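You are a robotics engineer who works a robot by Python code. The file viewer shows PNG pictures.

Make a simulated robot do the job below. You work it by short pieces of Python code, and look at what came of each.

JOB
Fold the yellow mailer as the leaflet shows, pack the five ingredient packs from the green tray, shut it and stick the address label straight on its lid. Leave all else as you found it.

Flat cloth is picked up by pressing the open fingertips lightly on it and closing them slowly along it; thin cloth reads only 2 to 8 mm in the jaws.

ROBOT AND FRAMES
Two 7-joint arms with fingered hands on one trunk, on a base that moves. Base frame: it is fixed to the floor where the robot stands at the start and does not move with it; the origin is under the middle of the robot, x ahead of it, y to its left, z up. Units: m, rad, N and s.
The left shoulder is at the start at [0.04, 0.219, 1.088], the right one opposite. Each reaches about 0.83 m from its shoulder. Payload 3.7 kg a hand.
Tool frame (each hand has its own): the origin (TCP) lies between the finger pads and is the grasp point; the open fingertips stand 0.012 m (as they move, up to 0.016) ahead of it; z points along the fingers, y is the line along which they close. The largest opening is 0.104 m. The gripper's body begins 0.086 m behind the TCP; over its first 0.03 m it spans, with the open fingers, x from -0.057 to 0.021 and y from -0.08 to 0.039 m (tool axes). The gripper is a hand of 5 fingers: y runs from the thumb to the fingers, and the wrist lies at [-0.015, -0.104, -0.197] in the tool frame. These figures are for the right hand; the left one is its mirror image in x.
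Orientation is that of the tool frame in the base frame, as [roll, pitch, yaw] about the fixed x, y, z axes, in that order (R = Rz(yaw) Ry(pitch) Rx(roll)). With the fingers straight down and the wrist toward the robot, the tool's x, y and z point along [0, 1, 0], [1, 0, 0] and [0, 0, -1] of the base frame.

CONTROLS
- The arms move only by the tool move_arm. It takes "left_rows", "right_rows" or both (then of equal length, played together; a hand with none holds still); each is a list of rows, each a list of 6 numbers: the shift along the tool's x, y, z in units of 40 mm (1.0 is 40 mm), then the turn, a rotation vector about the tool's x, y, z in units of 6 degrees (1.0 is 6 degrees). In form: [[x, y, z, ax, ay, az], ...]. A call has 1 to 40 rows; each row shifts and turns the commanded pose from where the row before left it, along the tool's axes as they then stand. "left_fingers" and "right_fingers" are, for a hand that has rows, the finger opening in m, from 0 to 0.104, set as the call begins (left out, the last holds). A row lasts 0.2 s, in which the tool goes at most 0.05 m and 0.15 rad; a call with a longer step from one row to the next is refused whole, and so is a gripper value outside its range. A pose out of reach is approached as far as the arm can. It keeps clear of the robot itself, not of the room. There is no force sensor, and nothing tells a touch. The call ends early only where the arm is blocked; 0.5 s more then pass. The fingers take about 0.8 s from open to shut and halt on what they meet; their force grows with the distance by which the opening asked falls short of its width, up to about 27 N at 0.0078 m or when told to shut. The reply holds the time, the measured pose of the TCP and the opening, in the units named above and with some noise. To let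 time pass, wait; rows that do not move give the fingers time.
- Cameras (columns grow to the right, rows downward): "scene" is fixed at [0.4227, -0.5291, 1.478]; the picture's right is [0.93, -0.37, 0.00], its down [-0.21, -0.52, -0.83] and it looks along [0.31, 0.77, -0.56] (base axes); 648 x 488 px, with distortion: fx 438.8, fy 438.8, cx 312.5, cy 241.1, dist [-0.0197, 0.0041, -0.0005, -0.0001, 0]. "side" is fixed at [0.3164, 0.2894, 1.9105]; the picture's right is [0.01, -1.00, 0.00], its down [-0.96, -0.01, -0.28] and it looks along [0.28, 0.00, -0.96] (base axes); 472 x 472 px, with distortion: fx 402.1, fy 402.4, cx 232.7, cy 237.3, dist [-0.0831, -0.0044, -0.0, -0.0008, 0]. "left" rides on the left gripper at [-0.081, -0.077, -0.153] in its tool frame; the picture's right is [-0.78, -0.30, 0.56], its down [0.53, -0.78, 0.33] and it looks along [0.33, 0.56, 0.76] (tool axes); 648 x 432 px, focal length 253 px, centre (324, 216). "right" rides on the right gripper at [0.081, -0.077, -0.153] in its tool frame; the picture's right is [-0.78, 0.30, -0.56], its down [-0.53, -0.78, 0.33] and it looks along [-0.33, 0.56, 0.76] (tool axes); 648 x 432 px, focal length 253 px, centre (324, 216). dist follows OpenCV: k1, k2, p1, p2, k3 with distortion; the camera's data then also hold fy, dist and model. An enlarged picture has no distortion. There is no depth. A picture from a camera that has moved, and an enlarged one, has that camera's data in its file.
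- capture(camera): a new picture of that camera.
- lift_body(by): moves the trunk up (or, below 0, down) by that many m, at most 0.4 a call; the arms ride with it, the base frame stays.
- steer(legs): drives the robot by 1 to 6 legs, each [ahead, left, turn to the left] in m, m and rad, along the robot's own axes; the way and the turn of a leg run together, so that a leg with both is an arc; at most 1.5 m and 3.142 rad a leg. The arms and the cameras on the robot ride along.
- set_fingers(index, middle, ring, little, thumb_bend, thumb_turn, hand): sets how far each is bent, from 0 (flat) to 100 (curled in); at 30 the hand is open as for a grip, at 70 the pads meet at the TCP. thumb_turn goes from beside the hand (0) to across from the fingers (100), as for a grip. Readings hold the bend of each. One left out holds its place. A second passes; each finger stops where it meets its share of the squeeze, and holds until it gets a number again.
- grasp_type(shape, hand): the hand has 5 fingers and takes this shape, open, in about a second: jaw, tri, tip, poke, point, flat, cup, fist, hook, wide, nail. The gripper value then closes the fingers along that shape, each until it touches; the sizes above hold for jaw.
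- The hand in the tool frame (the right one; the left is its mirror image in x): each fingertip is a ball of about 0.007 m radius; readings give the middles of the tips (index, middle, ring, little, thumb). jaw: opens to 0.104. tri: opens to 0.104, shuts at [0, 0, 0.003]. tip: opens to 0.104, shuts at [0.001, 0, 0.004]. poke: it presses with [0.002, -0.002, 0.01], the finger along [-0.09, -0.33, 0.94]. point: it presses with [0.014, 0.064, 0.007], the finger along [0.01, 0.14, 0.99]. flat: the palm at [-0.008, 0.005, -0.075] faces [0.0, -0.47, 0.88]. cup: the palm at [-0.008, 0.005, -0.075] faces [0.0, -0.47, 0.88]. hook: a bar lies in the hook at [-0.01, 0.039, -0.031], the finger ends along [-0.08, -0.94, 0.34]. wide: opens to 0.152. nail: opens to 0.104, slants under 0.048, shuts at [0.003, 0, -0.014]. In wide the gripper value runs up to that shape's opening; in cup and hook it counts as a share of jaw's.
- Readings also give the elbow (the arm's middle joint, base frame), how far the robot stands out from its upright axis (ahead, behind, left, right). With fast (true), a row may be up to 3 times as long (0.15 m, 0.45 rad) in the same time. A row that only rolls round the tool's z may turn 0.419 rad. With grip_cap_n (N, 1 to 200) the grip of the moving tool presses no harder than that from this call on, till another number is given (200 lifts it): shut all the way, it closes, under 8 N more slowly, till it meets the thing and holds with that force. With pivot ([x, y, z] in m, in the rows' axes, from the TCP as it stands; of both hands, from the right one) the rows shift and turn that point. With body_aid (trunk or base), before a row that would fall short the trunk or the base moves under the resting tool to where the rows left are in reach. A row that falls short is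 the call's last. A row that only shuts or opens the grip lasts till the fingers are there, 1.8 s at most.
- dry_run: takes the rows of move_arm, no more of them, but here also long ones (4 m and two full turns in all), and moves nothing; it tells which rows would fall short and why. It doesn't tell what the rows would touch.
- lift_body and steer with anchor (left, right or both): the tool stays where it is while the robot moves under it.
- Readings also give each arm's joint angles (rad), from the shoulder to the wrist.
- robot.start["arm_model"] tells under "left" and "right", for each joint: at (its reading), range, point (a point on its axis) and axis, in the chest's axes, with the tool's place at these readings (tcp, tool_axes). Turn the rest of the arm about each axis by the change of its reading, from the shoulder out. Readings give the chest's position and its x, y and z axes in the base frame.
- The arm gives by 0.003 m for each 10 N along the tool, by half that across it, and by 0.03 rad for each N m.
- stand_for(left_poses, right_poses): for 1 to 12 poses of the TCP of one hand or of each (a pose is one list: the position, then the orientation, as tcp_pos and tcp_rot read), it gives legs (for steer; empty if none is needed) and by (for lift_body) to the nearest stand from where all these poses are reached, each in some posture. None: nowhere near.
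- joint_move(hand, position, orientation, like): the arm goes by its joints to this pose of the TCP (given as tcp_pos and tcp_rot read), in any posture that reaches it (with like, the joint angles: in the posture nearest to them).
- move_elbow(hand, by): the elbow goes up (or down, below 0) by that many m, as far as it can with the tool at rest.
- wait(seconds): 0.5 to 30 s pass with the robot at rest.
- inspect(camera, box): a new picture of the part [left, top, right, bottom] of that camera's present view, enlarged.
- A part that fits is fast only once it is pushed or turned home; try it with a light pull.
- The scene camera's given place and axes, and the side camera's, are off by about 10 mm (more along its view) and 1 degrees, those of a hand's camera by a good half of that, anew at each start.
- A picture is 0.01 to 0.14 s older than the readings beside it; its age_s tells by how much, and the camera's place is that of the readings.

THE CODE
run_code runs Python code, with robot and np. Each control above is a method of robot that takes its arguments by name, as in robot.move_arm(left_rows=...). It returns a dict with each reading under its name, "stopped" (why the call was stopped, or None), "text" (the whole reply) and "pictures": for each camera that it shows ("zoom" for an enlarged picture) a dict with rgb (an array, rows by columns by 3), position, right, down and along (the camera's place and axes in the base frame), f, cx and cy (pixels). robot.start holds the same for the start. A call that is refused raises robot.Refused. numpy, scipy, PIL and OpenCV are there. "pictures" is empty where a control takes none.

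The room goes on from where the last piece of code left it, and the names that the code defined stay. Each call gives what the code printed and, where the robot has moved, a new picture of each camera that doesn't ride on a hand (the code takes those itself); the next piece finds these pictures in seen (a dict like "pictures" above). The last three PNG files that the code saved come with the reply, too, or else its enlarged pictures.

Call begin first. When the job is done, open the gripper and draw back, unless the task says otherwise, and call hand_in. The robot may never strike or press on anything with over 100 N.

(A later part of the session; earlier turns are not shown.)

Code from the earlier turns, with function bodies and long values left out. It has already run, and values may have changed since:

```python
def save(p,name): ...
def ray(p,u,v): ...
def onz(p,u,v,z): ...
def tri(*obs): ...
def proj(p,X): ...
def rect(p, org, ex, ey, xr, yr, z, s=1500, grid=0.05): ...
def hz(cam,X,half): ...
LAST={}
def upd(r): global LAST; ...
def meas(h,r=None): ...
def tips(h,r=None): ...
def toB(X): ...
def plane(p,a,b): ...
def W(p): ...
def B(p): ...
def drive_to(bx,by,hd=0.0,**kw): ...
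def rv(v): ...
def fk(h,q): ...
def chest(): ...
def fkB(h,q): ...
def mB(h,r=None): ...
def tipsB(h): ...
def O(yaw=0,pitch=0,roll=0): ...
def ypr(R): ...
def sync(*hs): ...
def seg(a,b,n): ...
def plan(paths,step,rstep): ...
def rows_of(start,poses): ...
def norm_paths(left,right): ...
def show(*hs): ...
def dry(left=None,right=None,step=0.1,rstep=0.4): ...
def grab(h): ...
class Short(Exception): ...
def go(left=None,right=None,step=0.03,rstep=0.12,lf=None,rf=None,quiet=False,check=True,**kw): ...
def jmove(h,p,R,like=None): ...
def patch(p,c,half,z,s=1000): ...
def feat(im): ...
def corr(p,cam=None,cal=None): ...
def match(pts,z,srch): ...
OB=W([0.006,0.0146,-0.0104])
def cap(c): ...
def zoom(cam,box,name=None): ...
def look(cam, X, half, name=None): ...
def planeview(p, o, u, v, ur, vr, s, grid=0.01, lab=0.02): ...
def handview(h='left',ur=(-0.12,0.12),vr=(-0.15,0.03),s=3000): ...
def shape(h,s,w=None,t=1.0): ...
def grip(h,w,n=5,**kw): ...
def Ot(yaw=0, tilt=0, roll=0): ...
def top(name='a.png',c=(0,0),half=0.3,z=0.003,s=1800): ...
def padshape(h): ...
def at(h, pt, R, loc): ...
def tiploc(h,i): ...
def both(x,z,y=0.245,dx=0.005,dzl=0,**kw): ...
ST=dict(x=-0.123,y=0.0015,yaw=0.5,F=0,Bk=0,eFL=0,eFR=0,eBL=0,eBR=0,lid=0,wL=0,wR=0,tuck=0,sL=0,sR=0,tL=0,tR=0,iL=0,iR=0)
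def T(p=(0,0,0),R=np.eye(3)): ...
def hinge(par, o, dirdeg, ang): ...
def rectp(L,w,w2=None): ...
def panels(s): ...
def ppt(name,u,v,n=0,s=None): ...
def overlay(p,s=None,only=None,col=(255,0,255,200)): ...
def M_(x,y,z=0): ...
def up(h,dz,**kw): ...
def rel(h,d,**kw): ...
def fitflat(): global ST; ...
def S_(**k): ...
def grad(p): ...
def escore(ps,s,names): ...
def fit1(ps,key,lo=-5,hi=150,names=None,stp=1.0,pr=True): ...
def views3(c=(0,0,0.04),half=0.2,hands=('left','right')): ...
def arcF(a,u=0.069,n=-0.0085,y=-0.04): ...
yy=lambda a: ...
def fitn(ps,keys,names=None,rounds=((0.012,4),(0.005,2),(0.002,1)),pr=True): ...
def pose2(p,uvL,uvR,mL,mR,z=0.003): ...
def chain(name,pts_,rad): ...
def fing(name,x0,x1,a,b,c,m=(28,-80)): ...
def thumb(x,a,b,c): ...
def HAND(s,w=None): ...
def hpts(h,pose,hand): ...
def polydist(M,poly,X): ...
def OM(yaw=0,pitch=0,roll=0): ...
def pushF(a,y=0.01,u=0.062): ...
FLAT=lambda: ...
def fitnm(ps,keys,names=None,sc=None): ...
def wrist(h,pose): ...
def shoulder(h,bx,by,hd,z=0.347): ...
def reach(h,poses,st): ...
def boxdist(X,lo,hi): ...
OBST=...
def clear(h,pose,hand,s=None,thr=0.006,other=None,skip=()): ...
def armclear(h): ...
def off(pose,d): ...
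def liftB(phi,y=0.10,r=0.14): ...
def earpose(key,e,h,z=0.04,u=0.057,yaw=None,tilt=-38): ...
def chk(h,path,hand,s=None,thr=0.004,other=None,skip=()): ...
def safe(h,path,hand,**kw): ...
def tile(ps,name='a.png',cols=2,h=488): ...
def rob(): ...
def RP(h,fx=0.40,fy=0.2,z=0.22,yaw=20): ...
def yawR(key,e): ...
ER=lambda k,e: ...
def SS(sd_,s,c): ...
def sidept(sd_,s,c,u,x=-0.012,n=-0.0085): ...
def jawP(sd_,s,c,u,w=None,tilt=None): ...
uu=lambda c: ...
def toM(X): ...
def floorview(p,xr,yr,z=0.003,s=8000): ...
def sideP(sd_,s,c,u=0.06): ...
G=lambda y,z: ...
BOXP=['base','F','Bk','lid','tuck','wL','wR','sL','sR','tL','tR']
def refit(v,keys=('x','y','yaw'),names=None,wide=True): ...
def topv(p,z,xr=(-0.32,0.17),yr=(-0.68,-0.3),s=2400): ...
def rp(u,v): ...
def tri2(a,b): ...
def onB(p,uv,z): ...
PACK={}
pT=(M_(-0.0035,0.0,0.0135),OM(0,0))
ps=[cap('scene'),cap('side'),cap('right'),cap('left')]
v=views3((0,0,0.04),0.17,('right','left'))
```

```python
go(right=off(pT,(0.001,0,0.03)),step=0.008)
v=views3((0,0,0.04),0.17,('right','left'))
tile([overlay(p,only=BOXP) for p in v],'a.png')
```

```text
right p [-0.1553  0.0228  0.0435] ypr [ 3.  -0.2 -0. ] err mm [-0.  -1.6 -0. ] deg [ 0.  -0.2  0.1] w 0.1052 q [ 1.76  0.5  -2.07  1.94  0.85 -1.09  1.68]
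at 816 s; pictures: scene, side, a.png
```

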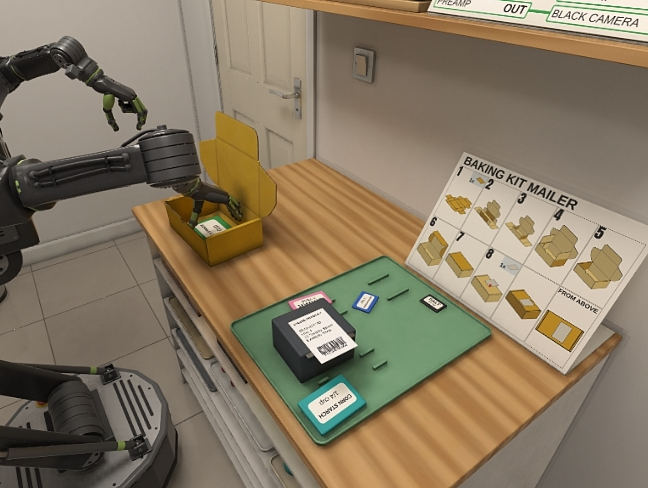

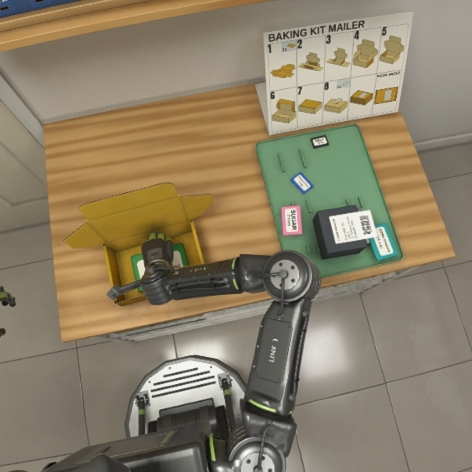

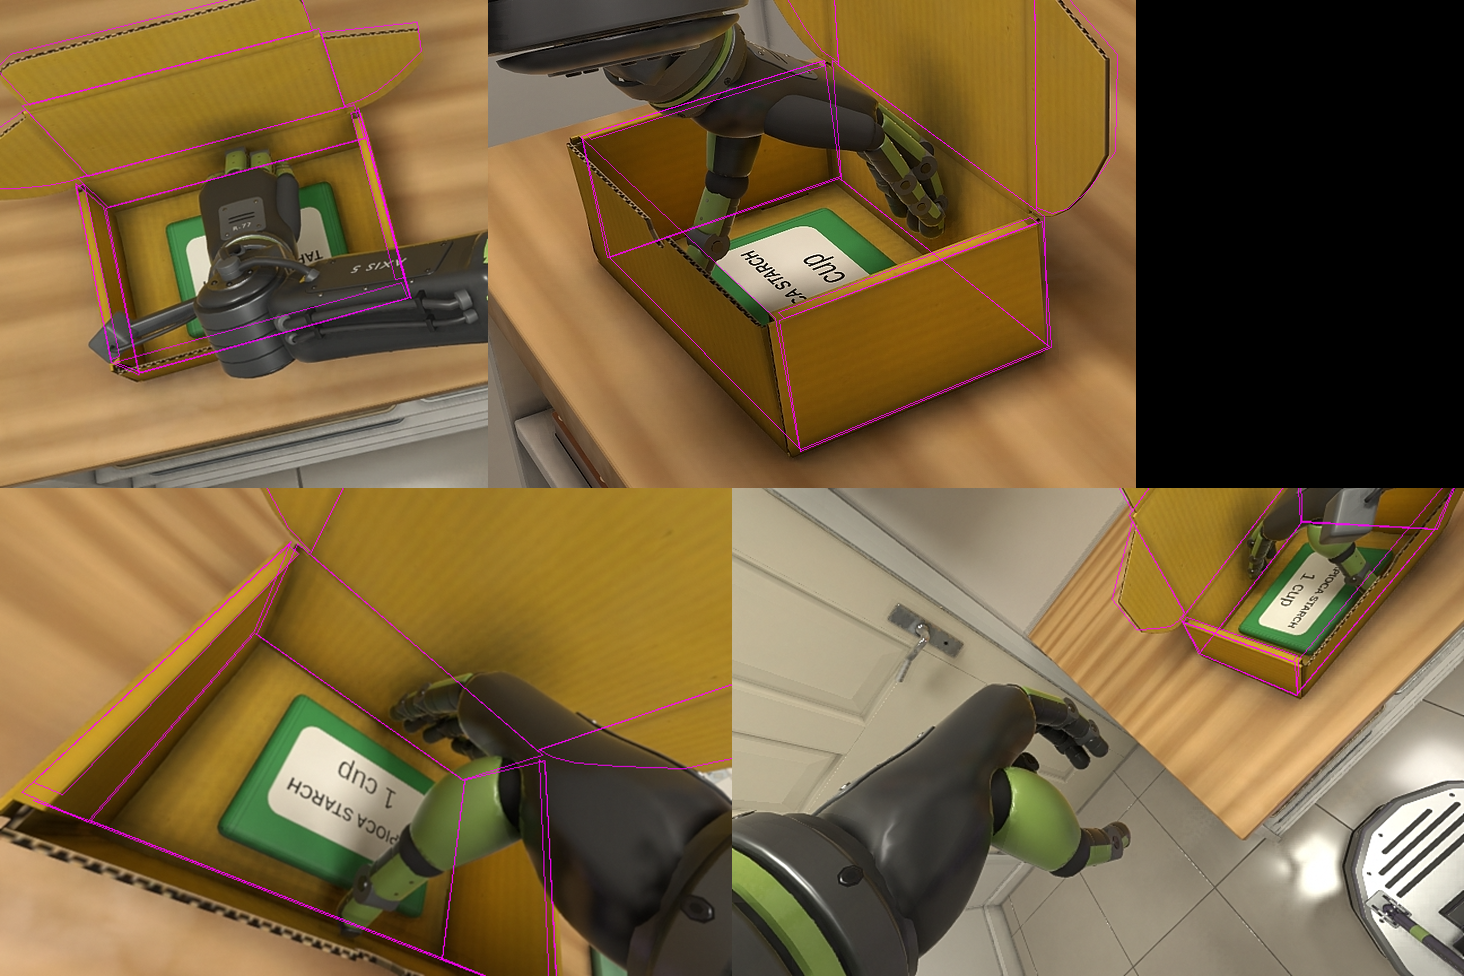

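```python
grip('right',0.085)
go(right=off(pT,(-0.008,0,0.13)),step=0.02)
go(right=off(pT,(-0.08,-0.16,0.19)),step=0.03)
v=views3((0,0,0.06),0.2,('right','left'))
print(refit(v)); print(ST)
tile([overlay(p,only=BOXP) for p in v],'a.png')
```

```text
right p [-0.1627  0.0223  0.1443] ypr [ 3.  -0.2 -0. ] err mm [ 1.5 -1.6  0.8] deg [ 0.  -0.2  0.1] w 0.0849 q [ 1.97  0.54 -1.98  2.    1.13 -1.16  1.55]
right p [-0.2264 -0.1411  0.2054] ypr [ 3.  -0.2 -0. ] err mm [ 1.8 -1.5  1.9] deg [ 0.  -0.2  0.1] w 0.0849 q [ 2.21  1.18 -1.98  2.28  1.3  -1.23  1.1 ]
{'x': -0.1598, 'y': 0.0239, 'yaw': 2.9} 12926
None
{'x': -0.15984064486527327, 'y': 0.023860404236251354, 'yaw': 2.9299761651692053, 'F': 88.88464530141347, 'Bk': 86.83728046537108, 'eFL': 90, 'eFR': 90, 'eBL': 90, 'eBR': 90, 'lid': -0.9247825038057609, 'wL': 12.0, 'wR': -0.6666666666666667, 'tuck': 0, 'sL': 90, 'sR': 90, 'tL': 90, 'tR': 90, 'iL': 90, 'iR': 90}
at 822 s; pictures: scene, side, a.png
```

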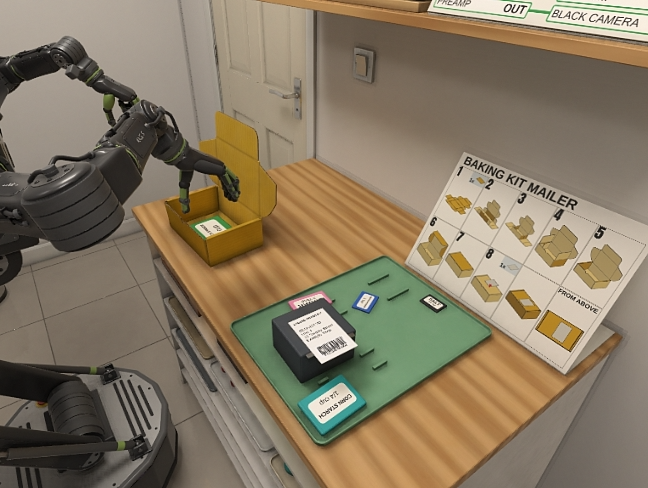

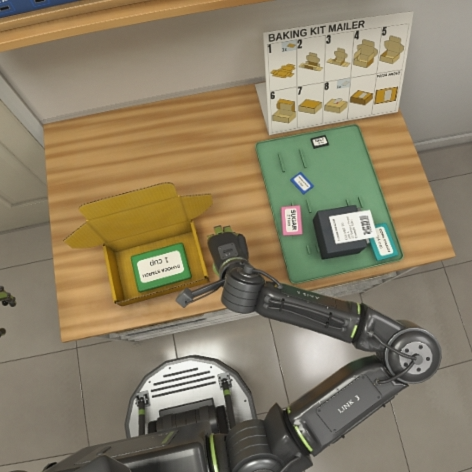

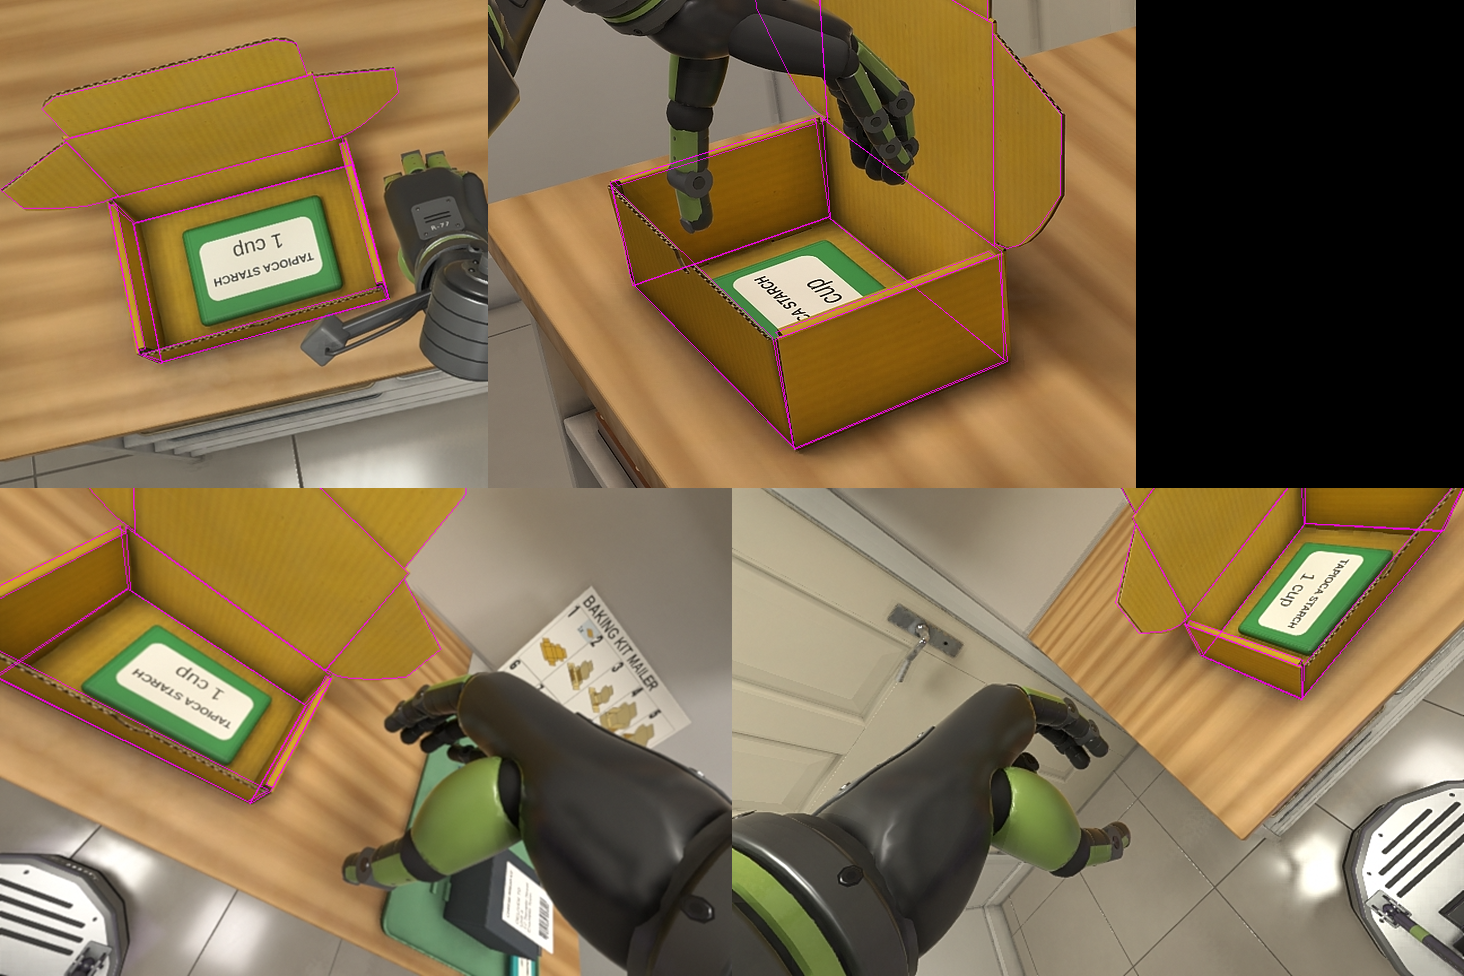

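```python
print(PACK)
print(OBST.keys() if hasattr(OBST,'keys') else len(OBST))
print(LAST.keys())
for k in LAST:
    if 'elbow' in k: print(k,B(np.array(LAST[k])))
print(armclear('right'),armclear('left'))
p=v[0]
print(p.keys())
im=topv(p,0.022,xr=(-0.28,-0.04),yr=(-0.12,0.17),s=3000)
print(type(im))
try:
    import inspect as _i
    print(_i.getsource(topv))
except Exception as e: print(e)
```

```text
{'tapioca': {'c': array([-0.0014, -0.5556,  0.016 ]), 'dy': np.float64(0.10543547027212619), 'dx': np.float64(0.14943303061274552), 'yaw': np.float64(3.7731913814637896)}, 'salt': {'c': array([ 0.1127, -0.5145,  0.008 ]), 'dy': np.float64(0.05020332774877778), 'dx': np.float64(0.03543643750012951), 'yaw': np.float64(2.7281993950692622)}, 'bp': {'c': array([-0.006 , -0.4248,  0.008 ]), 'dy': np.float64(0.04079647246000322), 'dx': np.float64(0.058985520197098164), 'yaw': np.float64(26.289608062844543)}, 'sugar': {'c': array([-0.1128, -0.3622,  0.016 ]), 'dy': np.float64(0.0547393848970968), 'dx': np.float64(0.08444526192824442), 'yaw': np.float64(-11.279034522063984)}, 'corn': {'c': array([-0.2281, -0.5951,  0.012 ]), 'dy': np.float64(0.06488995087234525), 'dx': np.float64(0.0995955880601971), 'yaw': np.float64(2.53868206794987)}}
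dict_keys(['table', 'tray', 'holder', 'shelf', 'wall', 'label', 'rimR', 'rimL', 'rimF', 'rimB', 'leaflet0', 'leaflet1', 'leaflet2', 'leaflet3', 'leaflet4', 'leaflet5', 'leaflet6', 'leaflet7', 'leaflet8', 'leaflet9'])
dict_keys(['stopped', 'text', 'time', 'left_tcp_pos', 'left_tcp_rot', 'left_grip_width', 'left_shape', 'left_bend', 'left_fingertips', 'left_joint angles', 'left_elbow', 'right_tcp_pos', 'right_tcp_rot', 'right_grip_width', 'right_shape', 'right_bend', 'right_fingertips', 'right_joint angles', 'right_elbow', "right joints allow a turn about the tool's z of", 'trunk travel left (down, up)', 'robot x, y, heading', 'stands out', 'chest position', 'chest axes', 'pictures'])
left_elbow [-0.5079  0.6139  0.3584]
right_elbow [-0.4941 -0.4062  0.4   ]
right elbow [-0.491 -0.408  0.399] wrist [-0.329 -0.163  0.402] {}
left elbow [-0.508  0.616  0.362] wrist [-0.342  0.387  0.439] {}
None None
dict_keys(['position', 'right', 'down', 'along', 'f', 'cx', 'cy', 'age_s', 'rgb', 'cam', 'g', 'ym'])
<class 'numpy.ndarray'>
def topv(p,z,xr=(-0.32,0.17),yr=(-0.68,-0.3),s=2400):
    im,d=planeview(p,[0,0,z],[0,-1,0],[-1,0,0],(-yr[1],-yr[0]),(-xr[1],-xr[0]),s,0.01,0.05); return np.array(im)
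at 822 s; pictures: none, as the robot has not moved
```

```python
tp=[toM(onz(v[0],u*472/488,w*472/488,0.020)) for u,w in [(183,230),(322,196),(343,292),(203,326)]]
print(np.round(tp,4))
go(left=RP('left',0.33,0.33,0.24,0),right=RP('right',0.36,0.28,0.22,0))
drive_to(-0.66,-0.18,0.0); sync(); show()
pc=(np.array([-0.228,-0.602,0.12]),O(2.5,0,0))
dry(right=[(np.array([-0.25,-0.602,0.2]),O(2.5,0,0)),pc,(pc[0]-[0,0,0.11],pc[1])])
```

```text
[[0.9621 0.7292 0.02  ]
 [1.0175 0.4727 0.02  ]
 [0.8353 0.4352 0.02  ]
 [0.783  0.6873 0.02  ]]
left p [-0.3195  0.4297  0.2424] ypr [-0.3  0.   0.1] err mm [-1.8 -0.7  2.4] deg [ 0.1  0.  -0.2] w 0.0459 q [ 1.96  1.66 -1.41  2.43  1.51 -1.49  0.77]
right p [-0.2876 -0.1821  0.219 ] ypr [ 0.1 -0.2  0.3] err mm [ 1.3 -2.4 -1. ] deg [ 0.3 -0.2  0.2] w 0.0849 q [ 2.33  1.44 -1.95  2.44  1.37 -1.38  1.02]
robot at [-0.6596 -0.1826] -0.22582117660274056
left p [-0.3316  0.1475  0.2413] ypr [-0.3  0.   0.2] err mm [0. 0. 0.] deg [0. 0. 0.] w 0.0459 q [ 1.96  1.65 -1.41  2.43  1.51 -1.49  0.77]
right p [-0.2991 -0.4641  0.2194] ypr [ 0.1 -0.2  0.3] err mm [0. 0. 0.] deg [0. 0. 0.] w 0.0849 q [ 2.33  1.44 -1.95  2.44  1.37 -1.38  1.02]
every row is in reach
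right fingertips at the last pose, as now bent (base frame): [[0.67, -0.099, 0.826], [0.675, -0.116, 0.826], [0.68, -0.131, 0.83], [0.681, -0.146, 0.844], [0.576, -0.133, 0.827]]
at 826 s; pictures: scene, side
```

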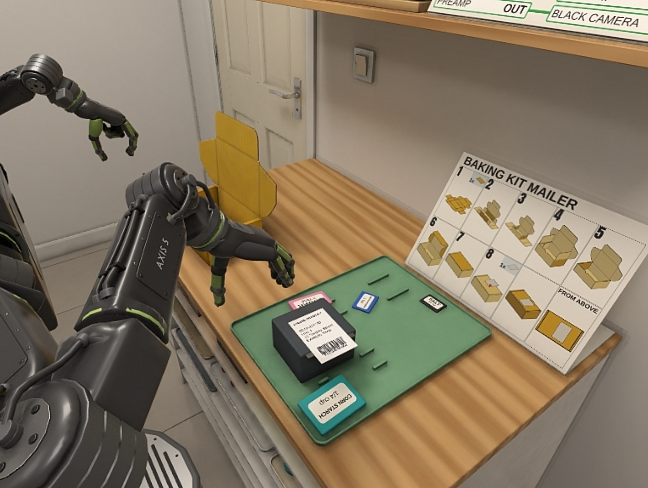

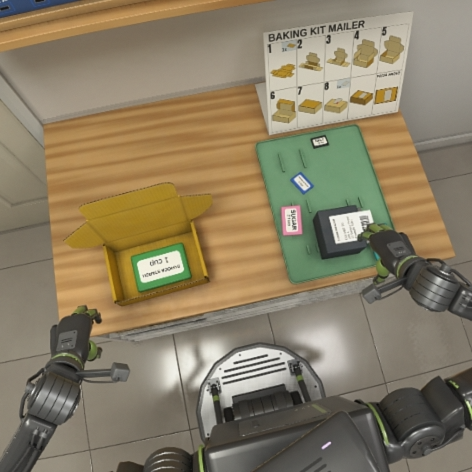

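```python
go(right=(np.array([-0.26,-0.602,0.2]),O(2.5,0,0)))
grip('right',0.122)
print(np.round(LAST['right_fingertips'],4))
go(right=(np.array([-0.224,-0.602,0.10]),O(2.5,0,0)))
print(tipsB('right').round(4))
armclear('right')
pr=cap('right'); ps_=look('scene',[-0.228,-0.596,0.03],0.1); pd=look('side',[-0.228,-0.596,0.03],0.15)
tile([pr,ps_,pd,topv(pr,0.013,xr=(-0.31,-0.1),yr=(-0.67,-0.5),s=3000)],'a.png')
```

```text
right p [-0.2604 -0.6016  0.1995] ypr [ 2.2  0.1 -0.2] err mm [-0.4  0.4 -0.5] deg [-0.2  0.1 -0.3] w 0.0849 q [ 2.22  1.67 -1.92  2.08  1.42 -1.26  0.4 ]
[[ 0.0059  0.0679 -0.0019]
 [-0.0105  0.0685 -0.0006]
 [-0.0283  0.0693 -0.0053]
 [-0.043   0.066  -0.0255]
 [ 0.0001 -0.0685 -0.0034]]
right p [-0.2221 -0.6019  0.0986] ypr [ 2.2  0.1 -0.1] err mm [ 1.9  0.1 -1.4] deg [-0.1  0.1 -0.3] w 0.1201 q [ 1.99  1.57 -2.08  1.99  1.24 -0.89  0.49]
[[-0.1544 -0.5933  0.1003]
 [-0.1532 -0.6097  0.099 ]
 [-0.1517 -0.6274  0.1038]
 [-0.1544 -0.6422  0.124 ]
 [-0.2905 -0.6045  0.1022]]
right elbow [-0.601 -0.722  0.323] wrist [-0.326 -0.623  0.297] {}
at 831 s; pictures: scene, side, a.png
```

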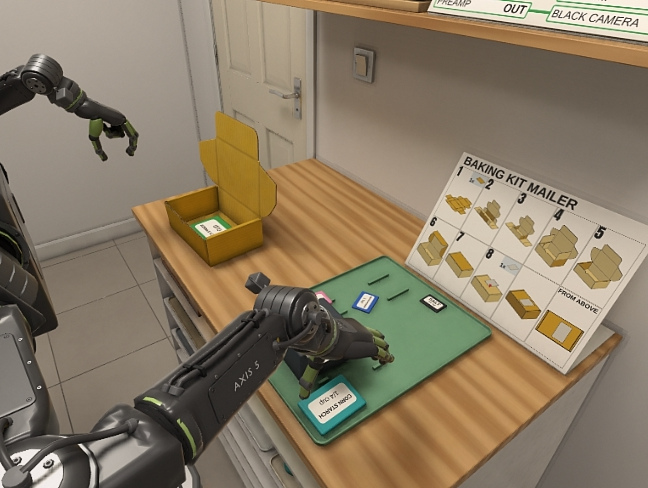

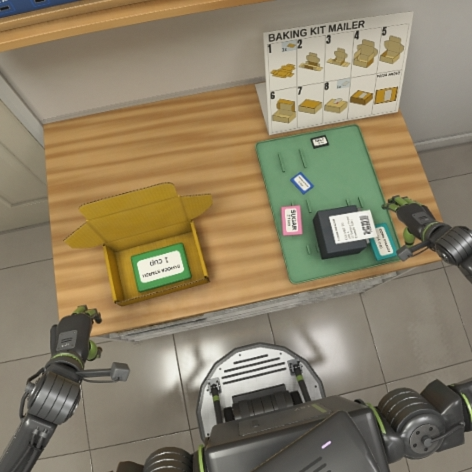

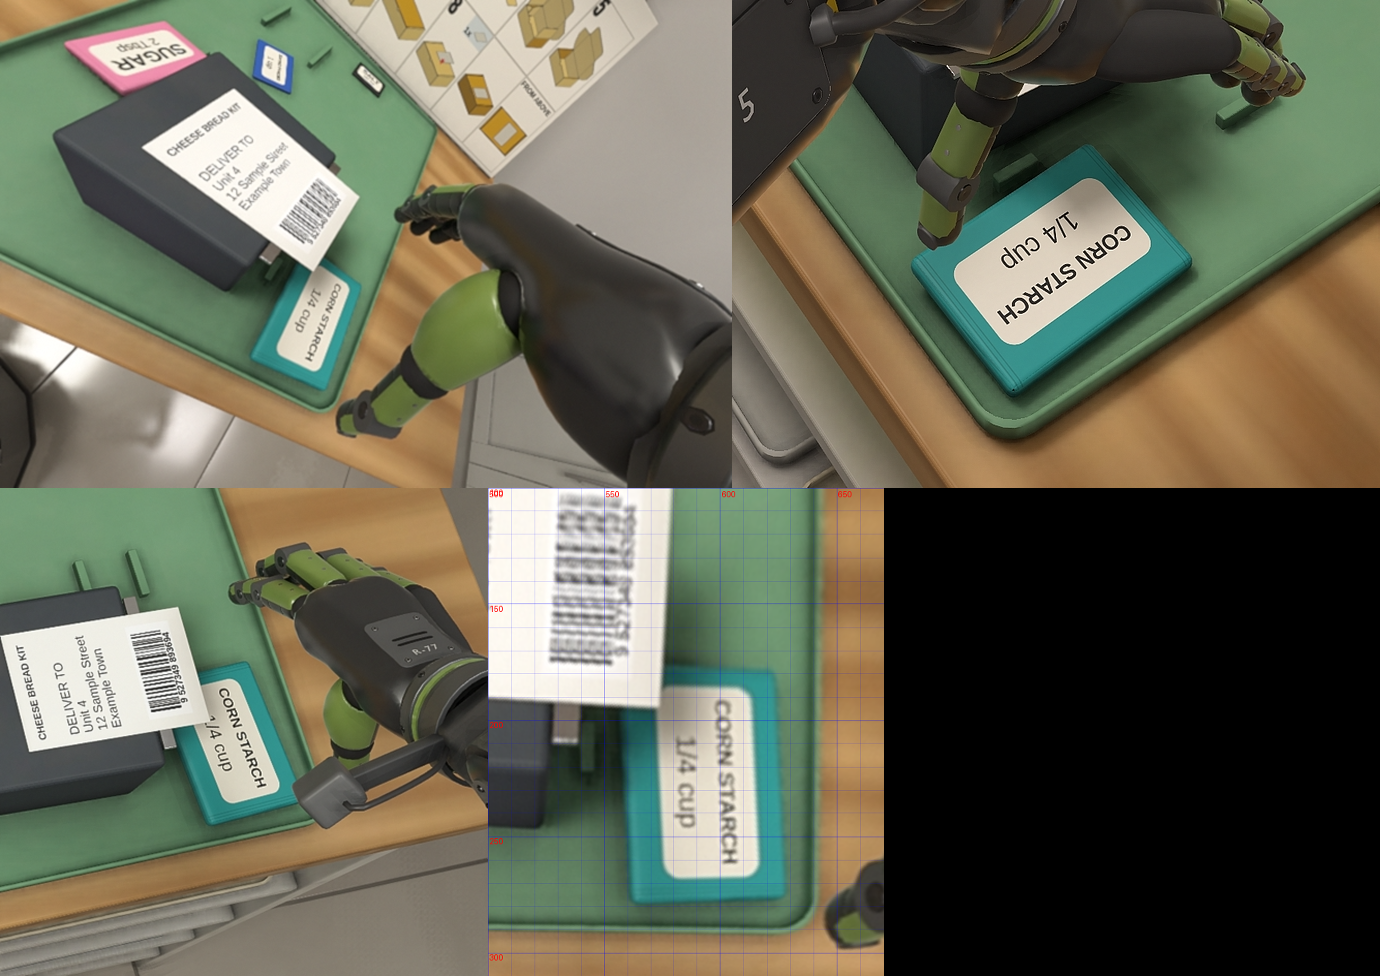

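```python
Rc=O(2.5,0,0)
go(right=(np.array([-0.223,-0.600,0.045]),Rc),step=0.012)
go(right=(np.array([-0.223,-0.600,0.0185]),Rc),step=0.008)
print(tipsB('right').round(4))
pr=cap('right'); ps_=look('scene',[-0.228,-0.596,0.03],0.1); pd=look('side',[-0.228,-0.596,0.03],0.15)
tile([pr,ps_,pd],'a.png')
```

```text
right p [-0.2221 -0.5989  0.0456] ypr [ 2.2  0.1 -0.2] err mm [0.9 1.1 0.6] deg [-0.2  0.1 -0.3] w 0.1201 q [ 1.86  1.53 -2.15  1.96  1.11 -0.73  0.59]
right p [-0.223  -0.5993  0.0194] ypr [ 2.2  0.1 -0.2] err mm [0.  0.7 0.9] deg [-0.2  0.1 -0.3] w 0.1201 q [ 1.8   1.5  -2.18  1.93  1.03 -0.64  0.66]
[[-0.1553 -0.5907  0.0212]
 [-0.1541 -0.6071  0.0199]
 [-0.1526 -0.6248  0.0247]
 [-0.1553 -0.6396  0.045 ]
 [-0.2914 -0.6019  0.0229]]
at 833 s; pictures: scene, side, a.png
```

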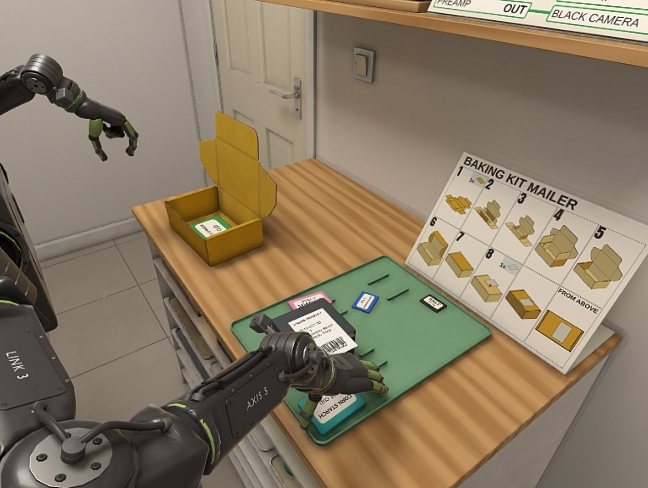

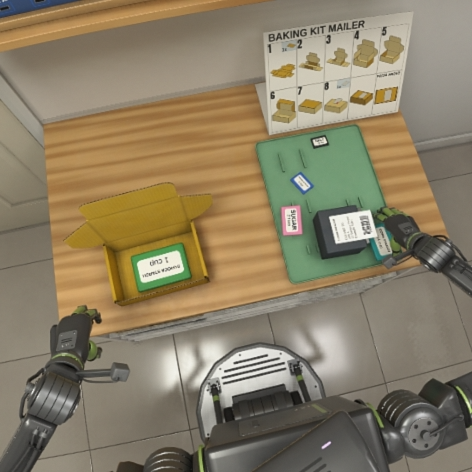

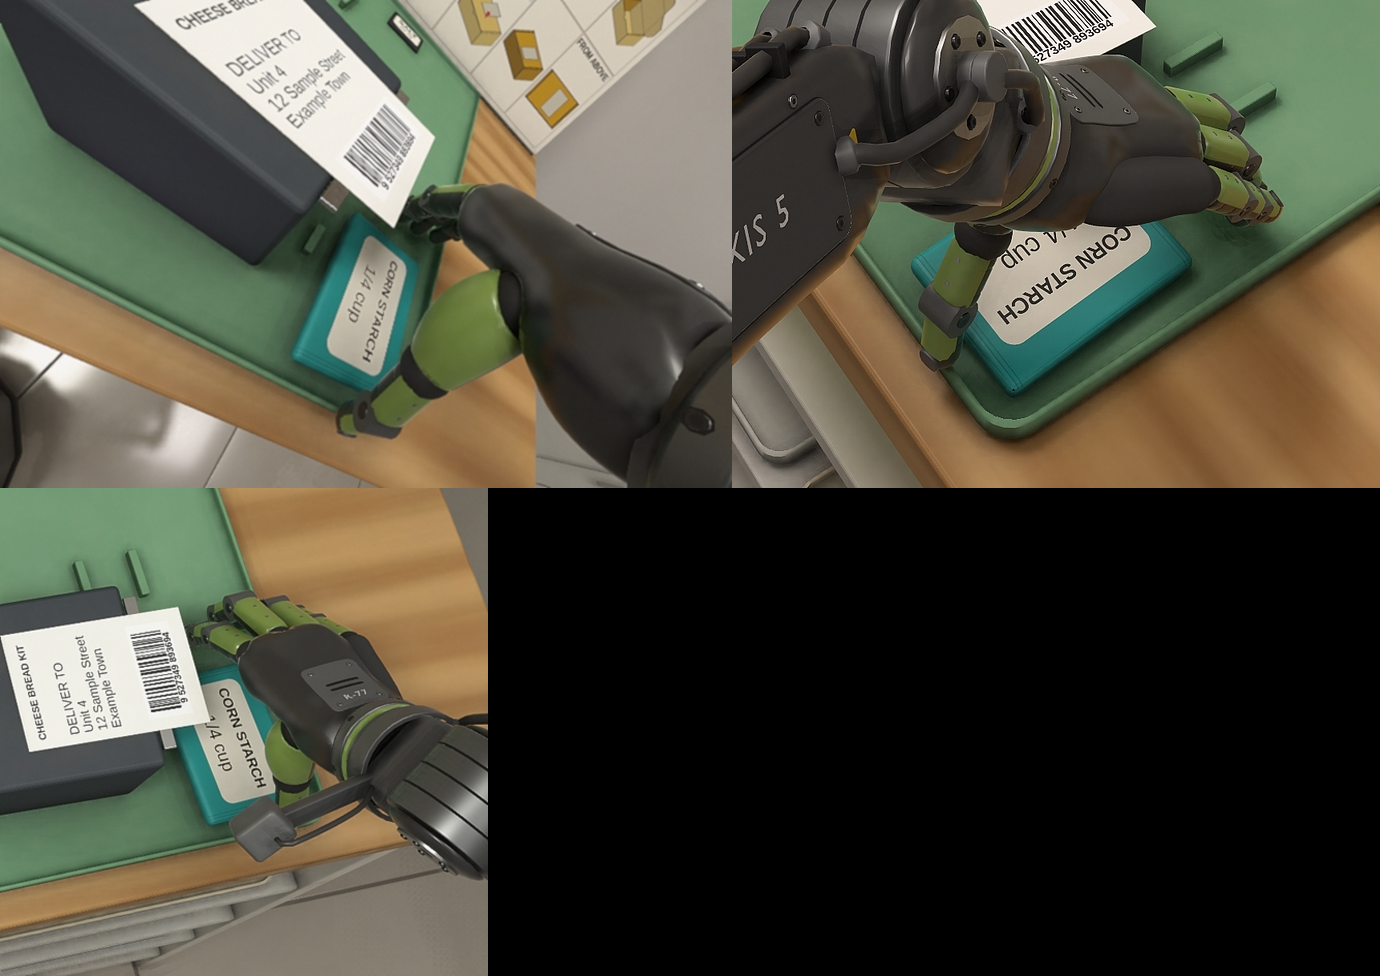

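```python
go(right=[(np.array([-0.221,-0.599,0.0158]),Rc),(np.array([-0.216,-0.599,0.0150]),Rc),(np.array([-0.209,-0.599,0.0125]),Rc),(np.array([-0.203,-0.599,0.0115]),Rc)],step=0.003)
print(tipsB('right').round(4))
pr=cap('right'); ps_=look('scene',[-0.228,-0.596,0.03],0.1); pd=look('side',[-0.228,-0.596,0.03],0.15)
tile([pr,ps_,pd],'a.png')
```

```text
right p [-0.2032 -0.597   0.0115] ypr [ 2.2  0.1 -0.2] err mm [-0.2  2.  -0. ] deg [-0.2  0.1 -0.3] w 0.1218 q [ 1.76  1.42 -2.17  1.86  1.04 -0.61  0.69]
[[-0.1355 -0.5885  0.0133]
 [-0.1343 -0.6048  0.012 ]
 [-0.1328 -0.6226  0.0168]
 [-0.1355 -0.6373  0.0371]
 [-0.2716 -0.5996  0.015 ]]
at 836 s; pictures: scene, side, a.png
```

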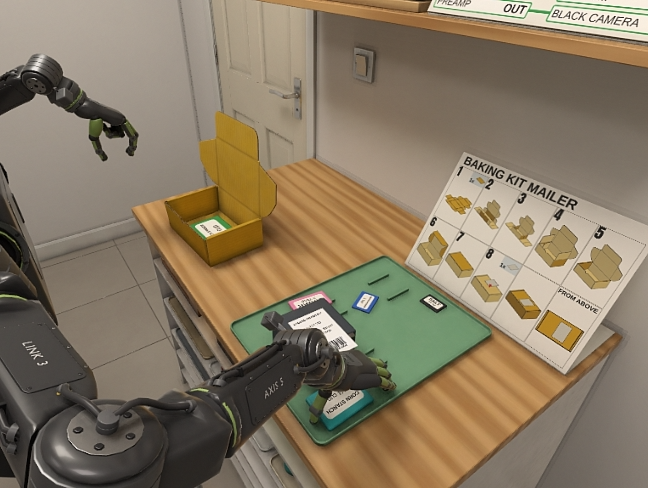

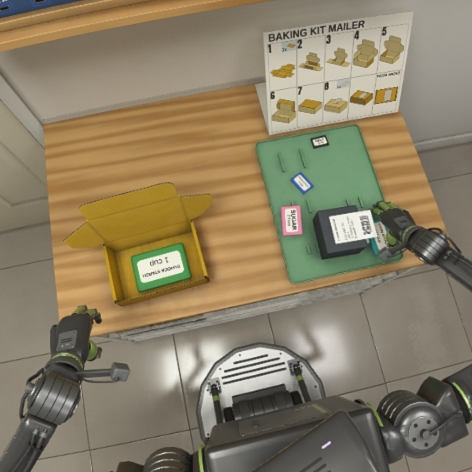

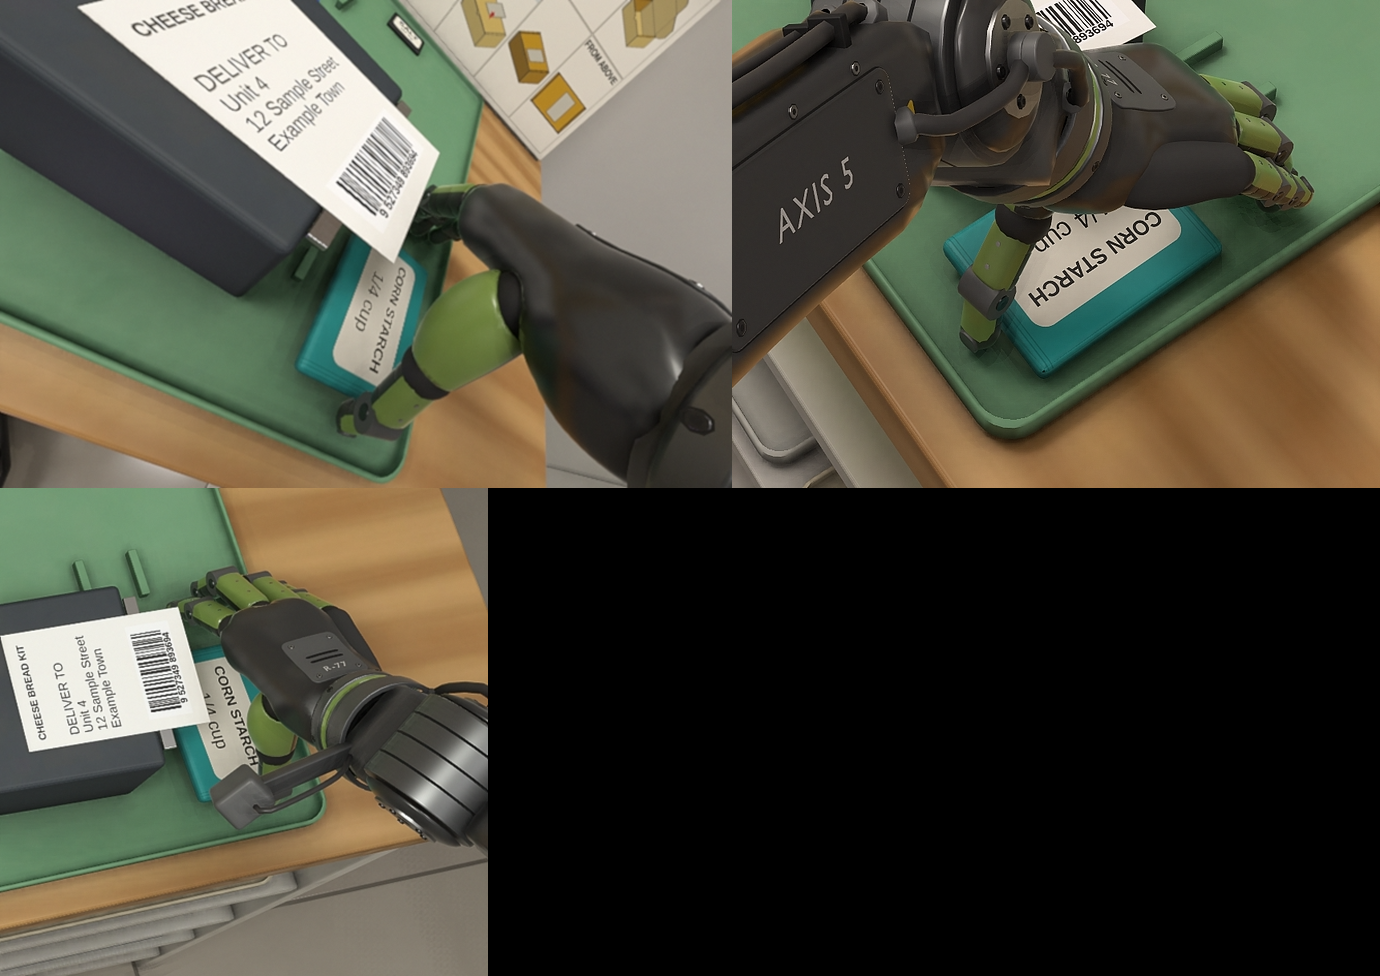

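```python
go(right=(np.array([-0.209,-0.599,0.0135]),Rc),step=0.004)
grip('right',0.104); 
grip('right',0.086,n=7)
show('right'); print(tipsB('right').round(4))
go(right=[(np.array([-0.209,-0.600,0.022]),Rc),(np.array([-0.209,-0.612,0.036]),Rc)],step=0.006)
pr=cap('right'); ps_=look('scene',[-0.228,-0.596,0.03],0.1); pd=look('side',[-0.228,-0.596,0.03],0.15)
tile([pr,ps_,pd],'a.png')
```

```text
right p [-0.2088 -0.5982  0.0148] ypr [ 2.2 -0.  -0.2] err mm [0.2 0.8 1.3] deg [-0.2 -0.  -0.3] w 0.1218 q [ 1.77  1.45 -2.17  1.88  1.04 -0.62  0.68]
right p [-0.2099 -0.5984  0.0157] ypr [ 2.2 -0.  -0.3] err mm [-0.9  0.6  2.2] deg [-0.3 -0.  -0.3] w 0.0927 q [ 1.77  1.45 -2.17  1.88  1.04 -0.62  0.68]
[[-0.1576 -0.5911  0.013 ]
 [-0.1559 -0.6083  0.0119]
 [-0.1556 -0.6243  0.0162]
 [-0.1599 -0.6399  0.0309]
 [-0.2671 -0.6009  0.0129]]
right p [-0.2086 -0.6112  0.0362] ypr [ 2.2  0.1 -0.2] err mm [0.4 0.8 0.2] deg [-0.2  0.1 -0.3] w 0.0933 q [ 1.81  1.49 -2.13  1.87  1.15 -0.67  0.56]
at 842 s; pictures: scene, side, a.png
```

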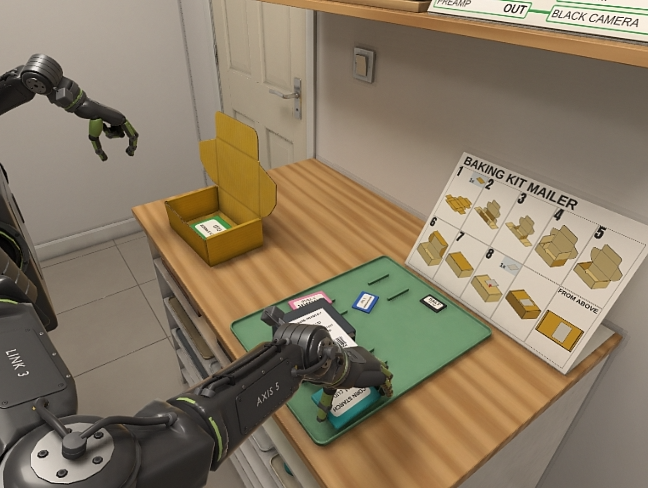

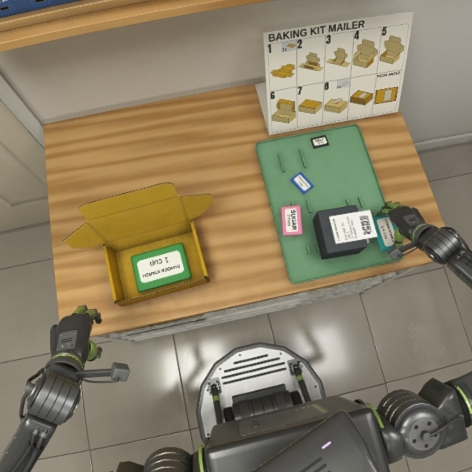

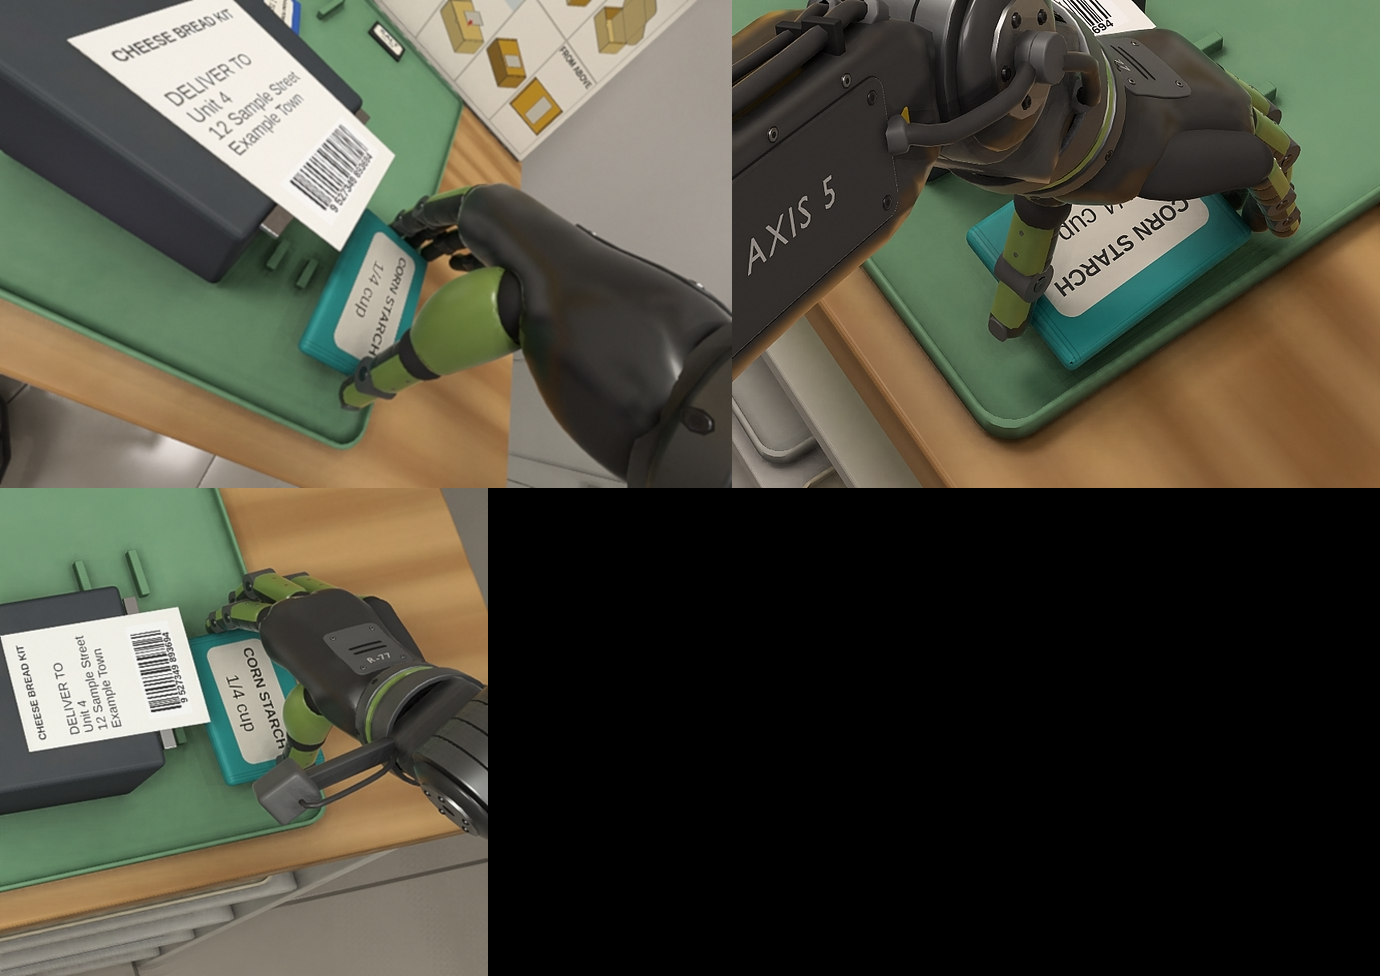

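```python
go(right=[(np.array([-0.209,-0.632,0.05]),Rc),(np.array([-0.215,-0.635,0.16]),Rc)],step=0.015)
tp=np.array([toM(B(onz(v[0],u*472/488,w*472/488,0.020+OB[2]))) for u,w in [(183,230),(322,196),(343,292),(203,326)]])
print(tp.round(4))
pr=cap('right'); ps_=look('scene',[-0.215,-0.635,0.14],0.12); pd=look('side',[-0.16,0.02,0.03],0.15)
tile([pr,ps_,pd],'a.png')
```

```text
right p [-0.2149 -0.6317  0.1611] ypr [ 2.2 -0.  -0.2] err mm [0.1 3.3 1.1] deg [-0.2 -0.  -0.3] w 0.0938 q [ 1.97  1.57 -1.86  1.88  1.42 -1.05  0.3 ]
[[ 0.0491  0.0674  0.02  ]
 [ 0.0451 -0.0809  0.02  ]
 [-0.06   -0.077   0.02  ]
 [-0.0548  0.0685  0.02  ]]
at 844 s; pictures: scene, side, a.png
```

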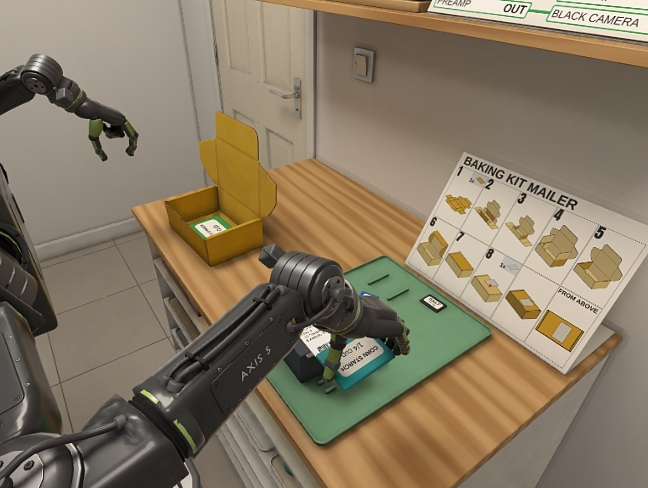

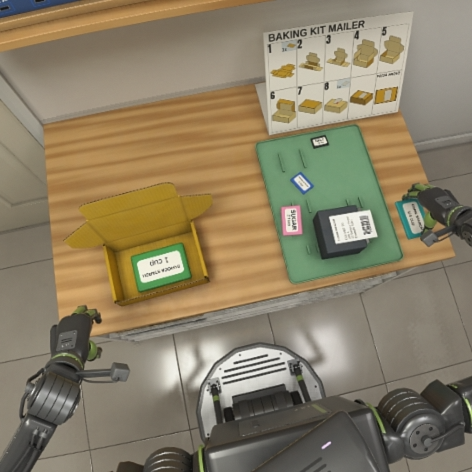

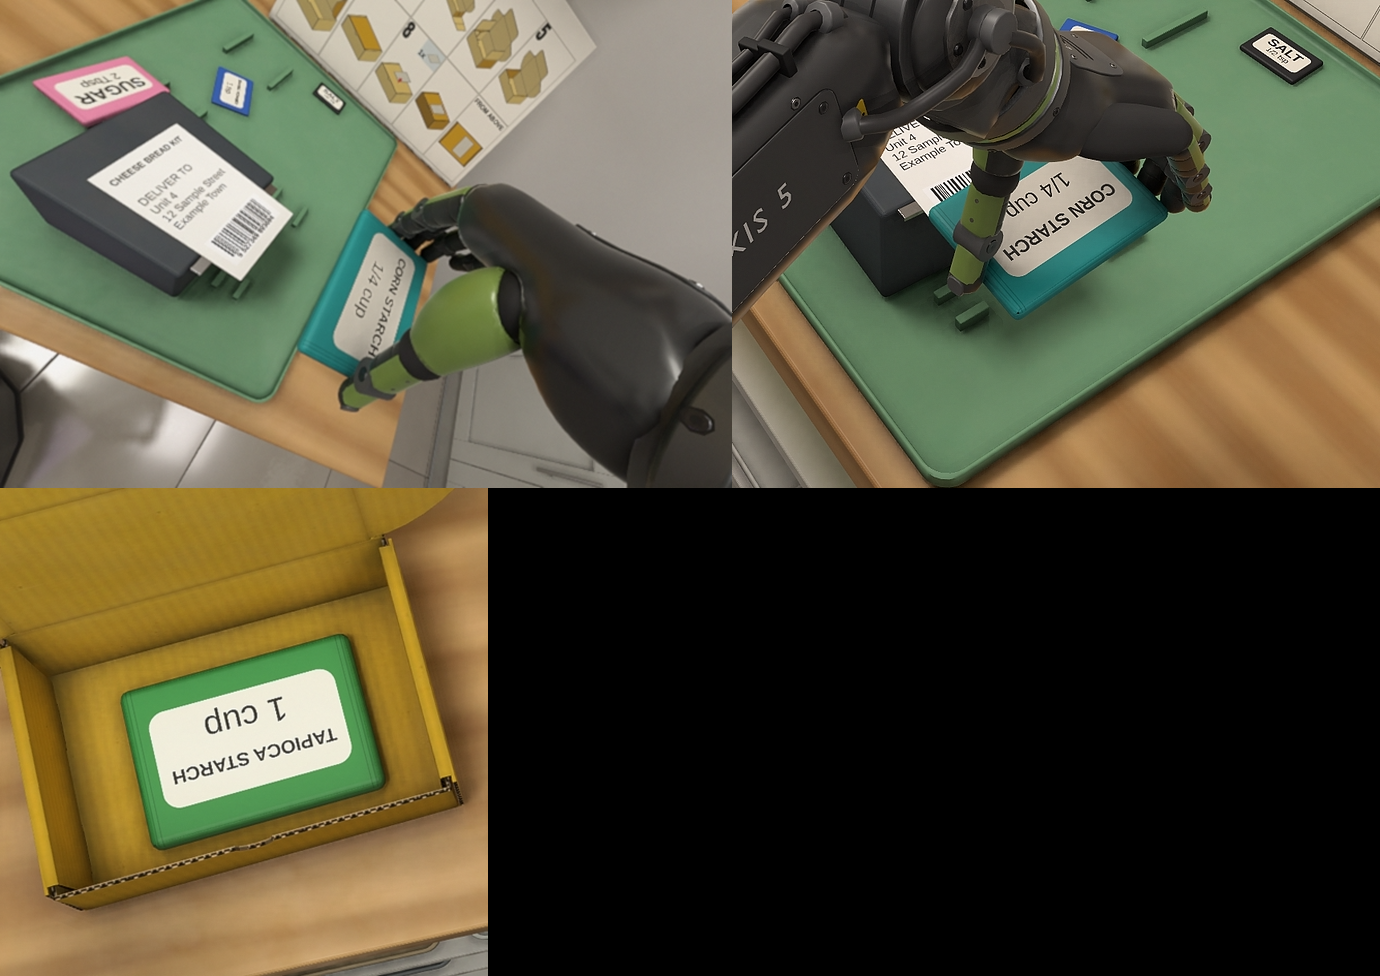

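```python
go(left=(np.array([-0.40,0.27,0.25]),O(10,0)))
pC=(M_(0.001,-0.040,0.0355),OM(0,0))
print(clear('right',pC,HAND('jaw',0.102),thr=0.015))
safe('right',[(np.array([-0.215,-0.60,0.18]),Rc),(np.array([-0.2,-0.25,0.18]),Rc),off(pC,(-0.005,0,0.13)),off(pC,(0,0,0.075))],HAND('jaw',0.1),step=0.03)
armclear('right')
v=views3((0,0,0.05),0.17,('right','left'))
tile([overlay(p,only=BOXP) for p in v],'a.png')
```

```text
left p [-0.3973  0.2697  0.249 ] ypr [ 9.7 -0.2 -0.1] err mm [ 2.7 -0.3 -1. ] deg [-0.1 -0.2 -0.3] w 0.0459 q [ 1.97  2.03 -1.29  2.29  1.59 -1.57  0.41]
mid2/Bk:4 mid1/lid:8 ringT/Bk:9 idxT/Bk:11 thT/F:11 litT/Bk:13
right p [-0.1565 -0.015   0.1095] ypr [ 2.7 -0.1 -0.1] err mm [ 0.3  1.  -1. ] deg [-0.  -0.2 -0.3] w 0.0936 q [ 1.58 -0.18 -1.63  1.29  0.95 -1.43  1.48]
right elbow [-0.312 -0.324  0.322] wrist [-0.26  -0.036  0.307] {}
at 852 s; pictures: scene, side, a.png
```

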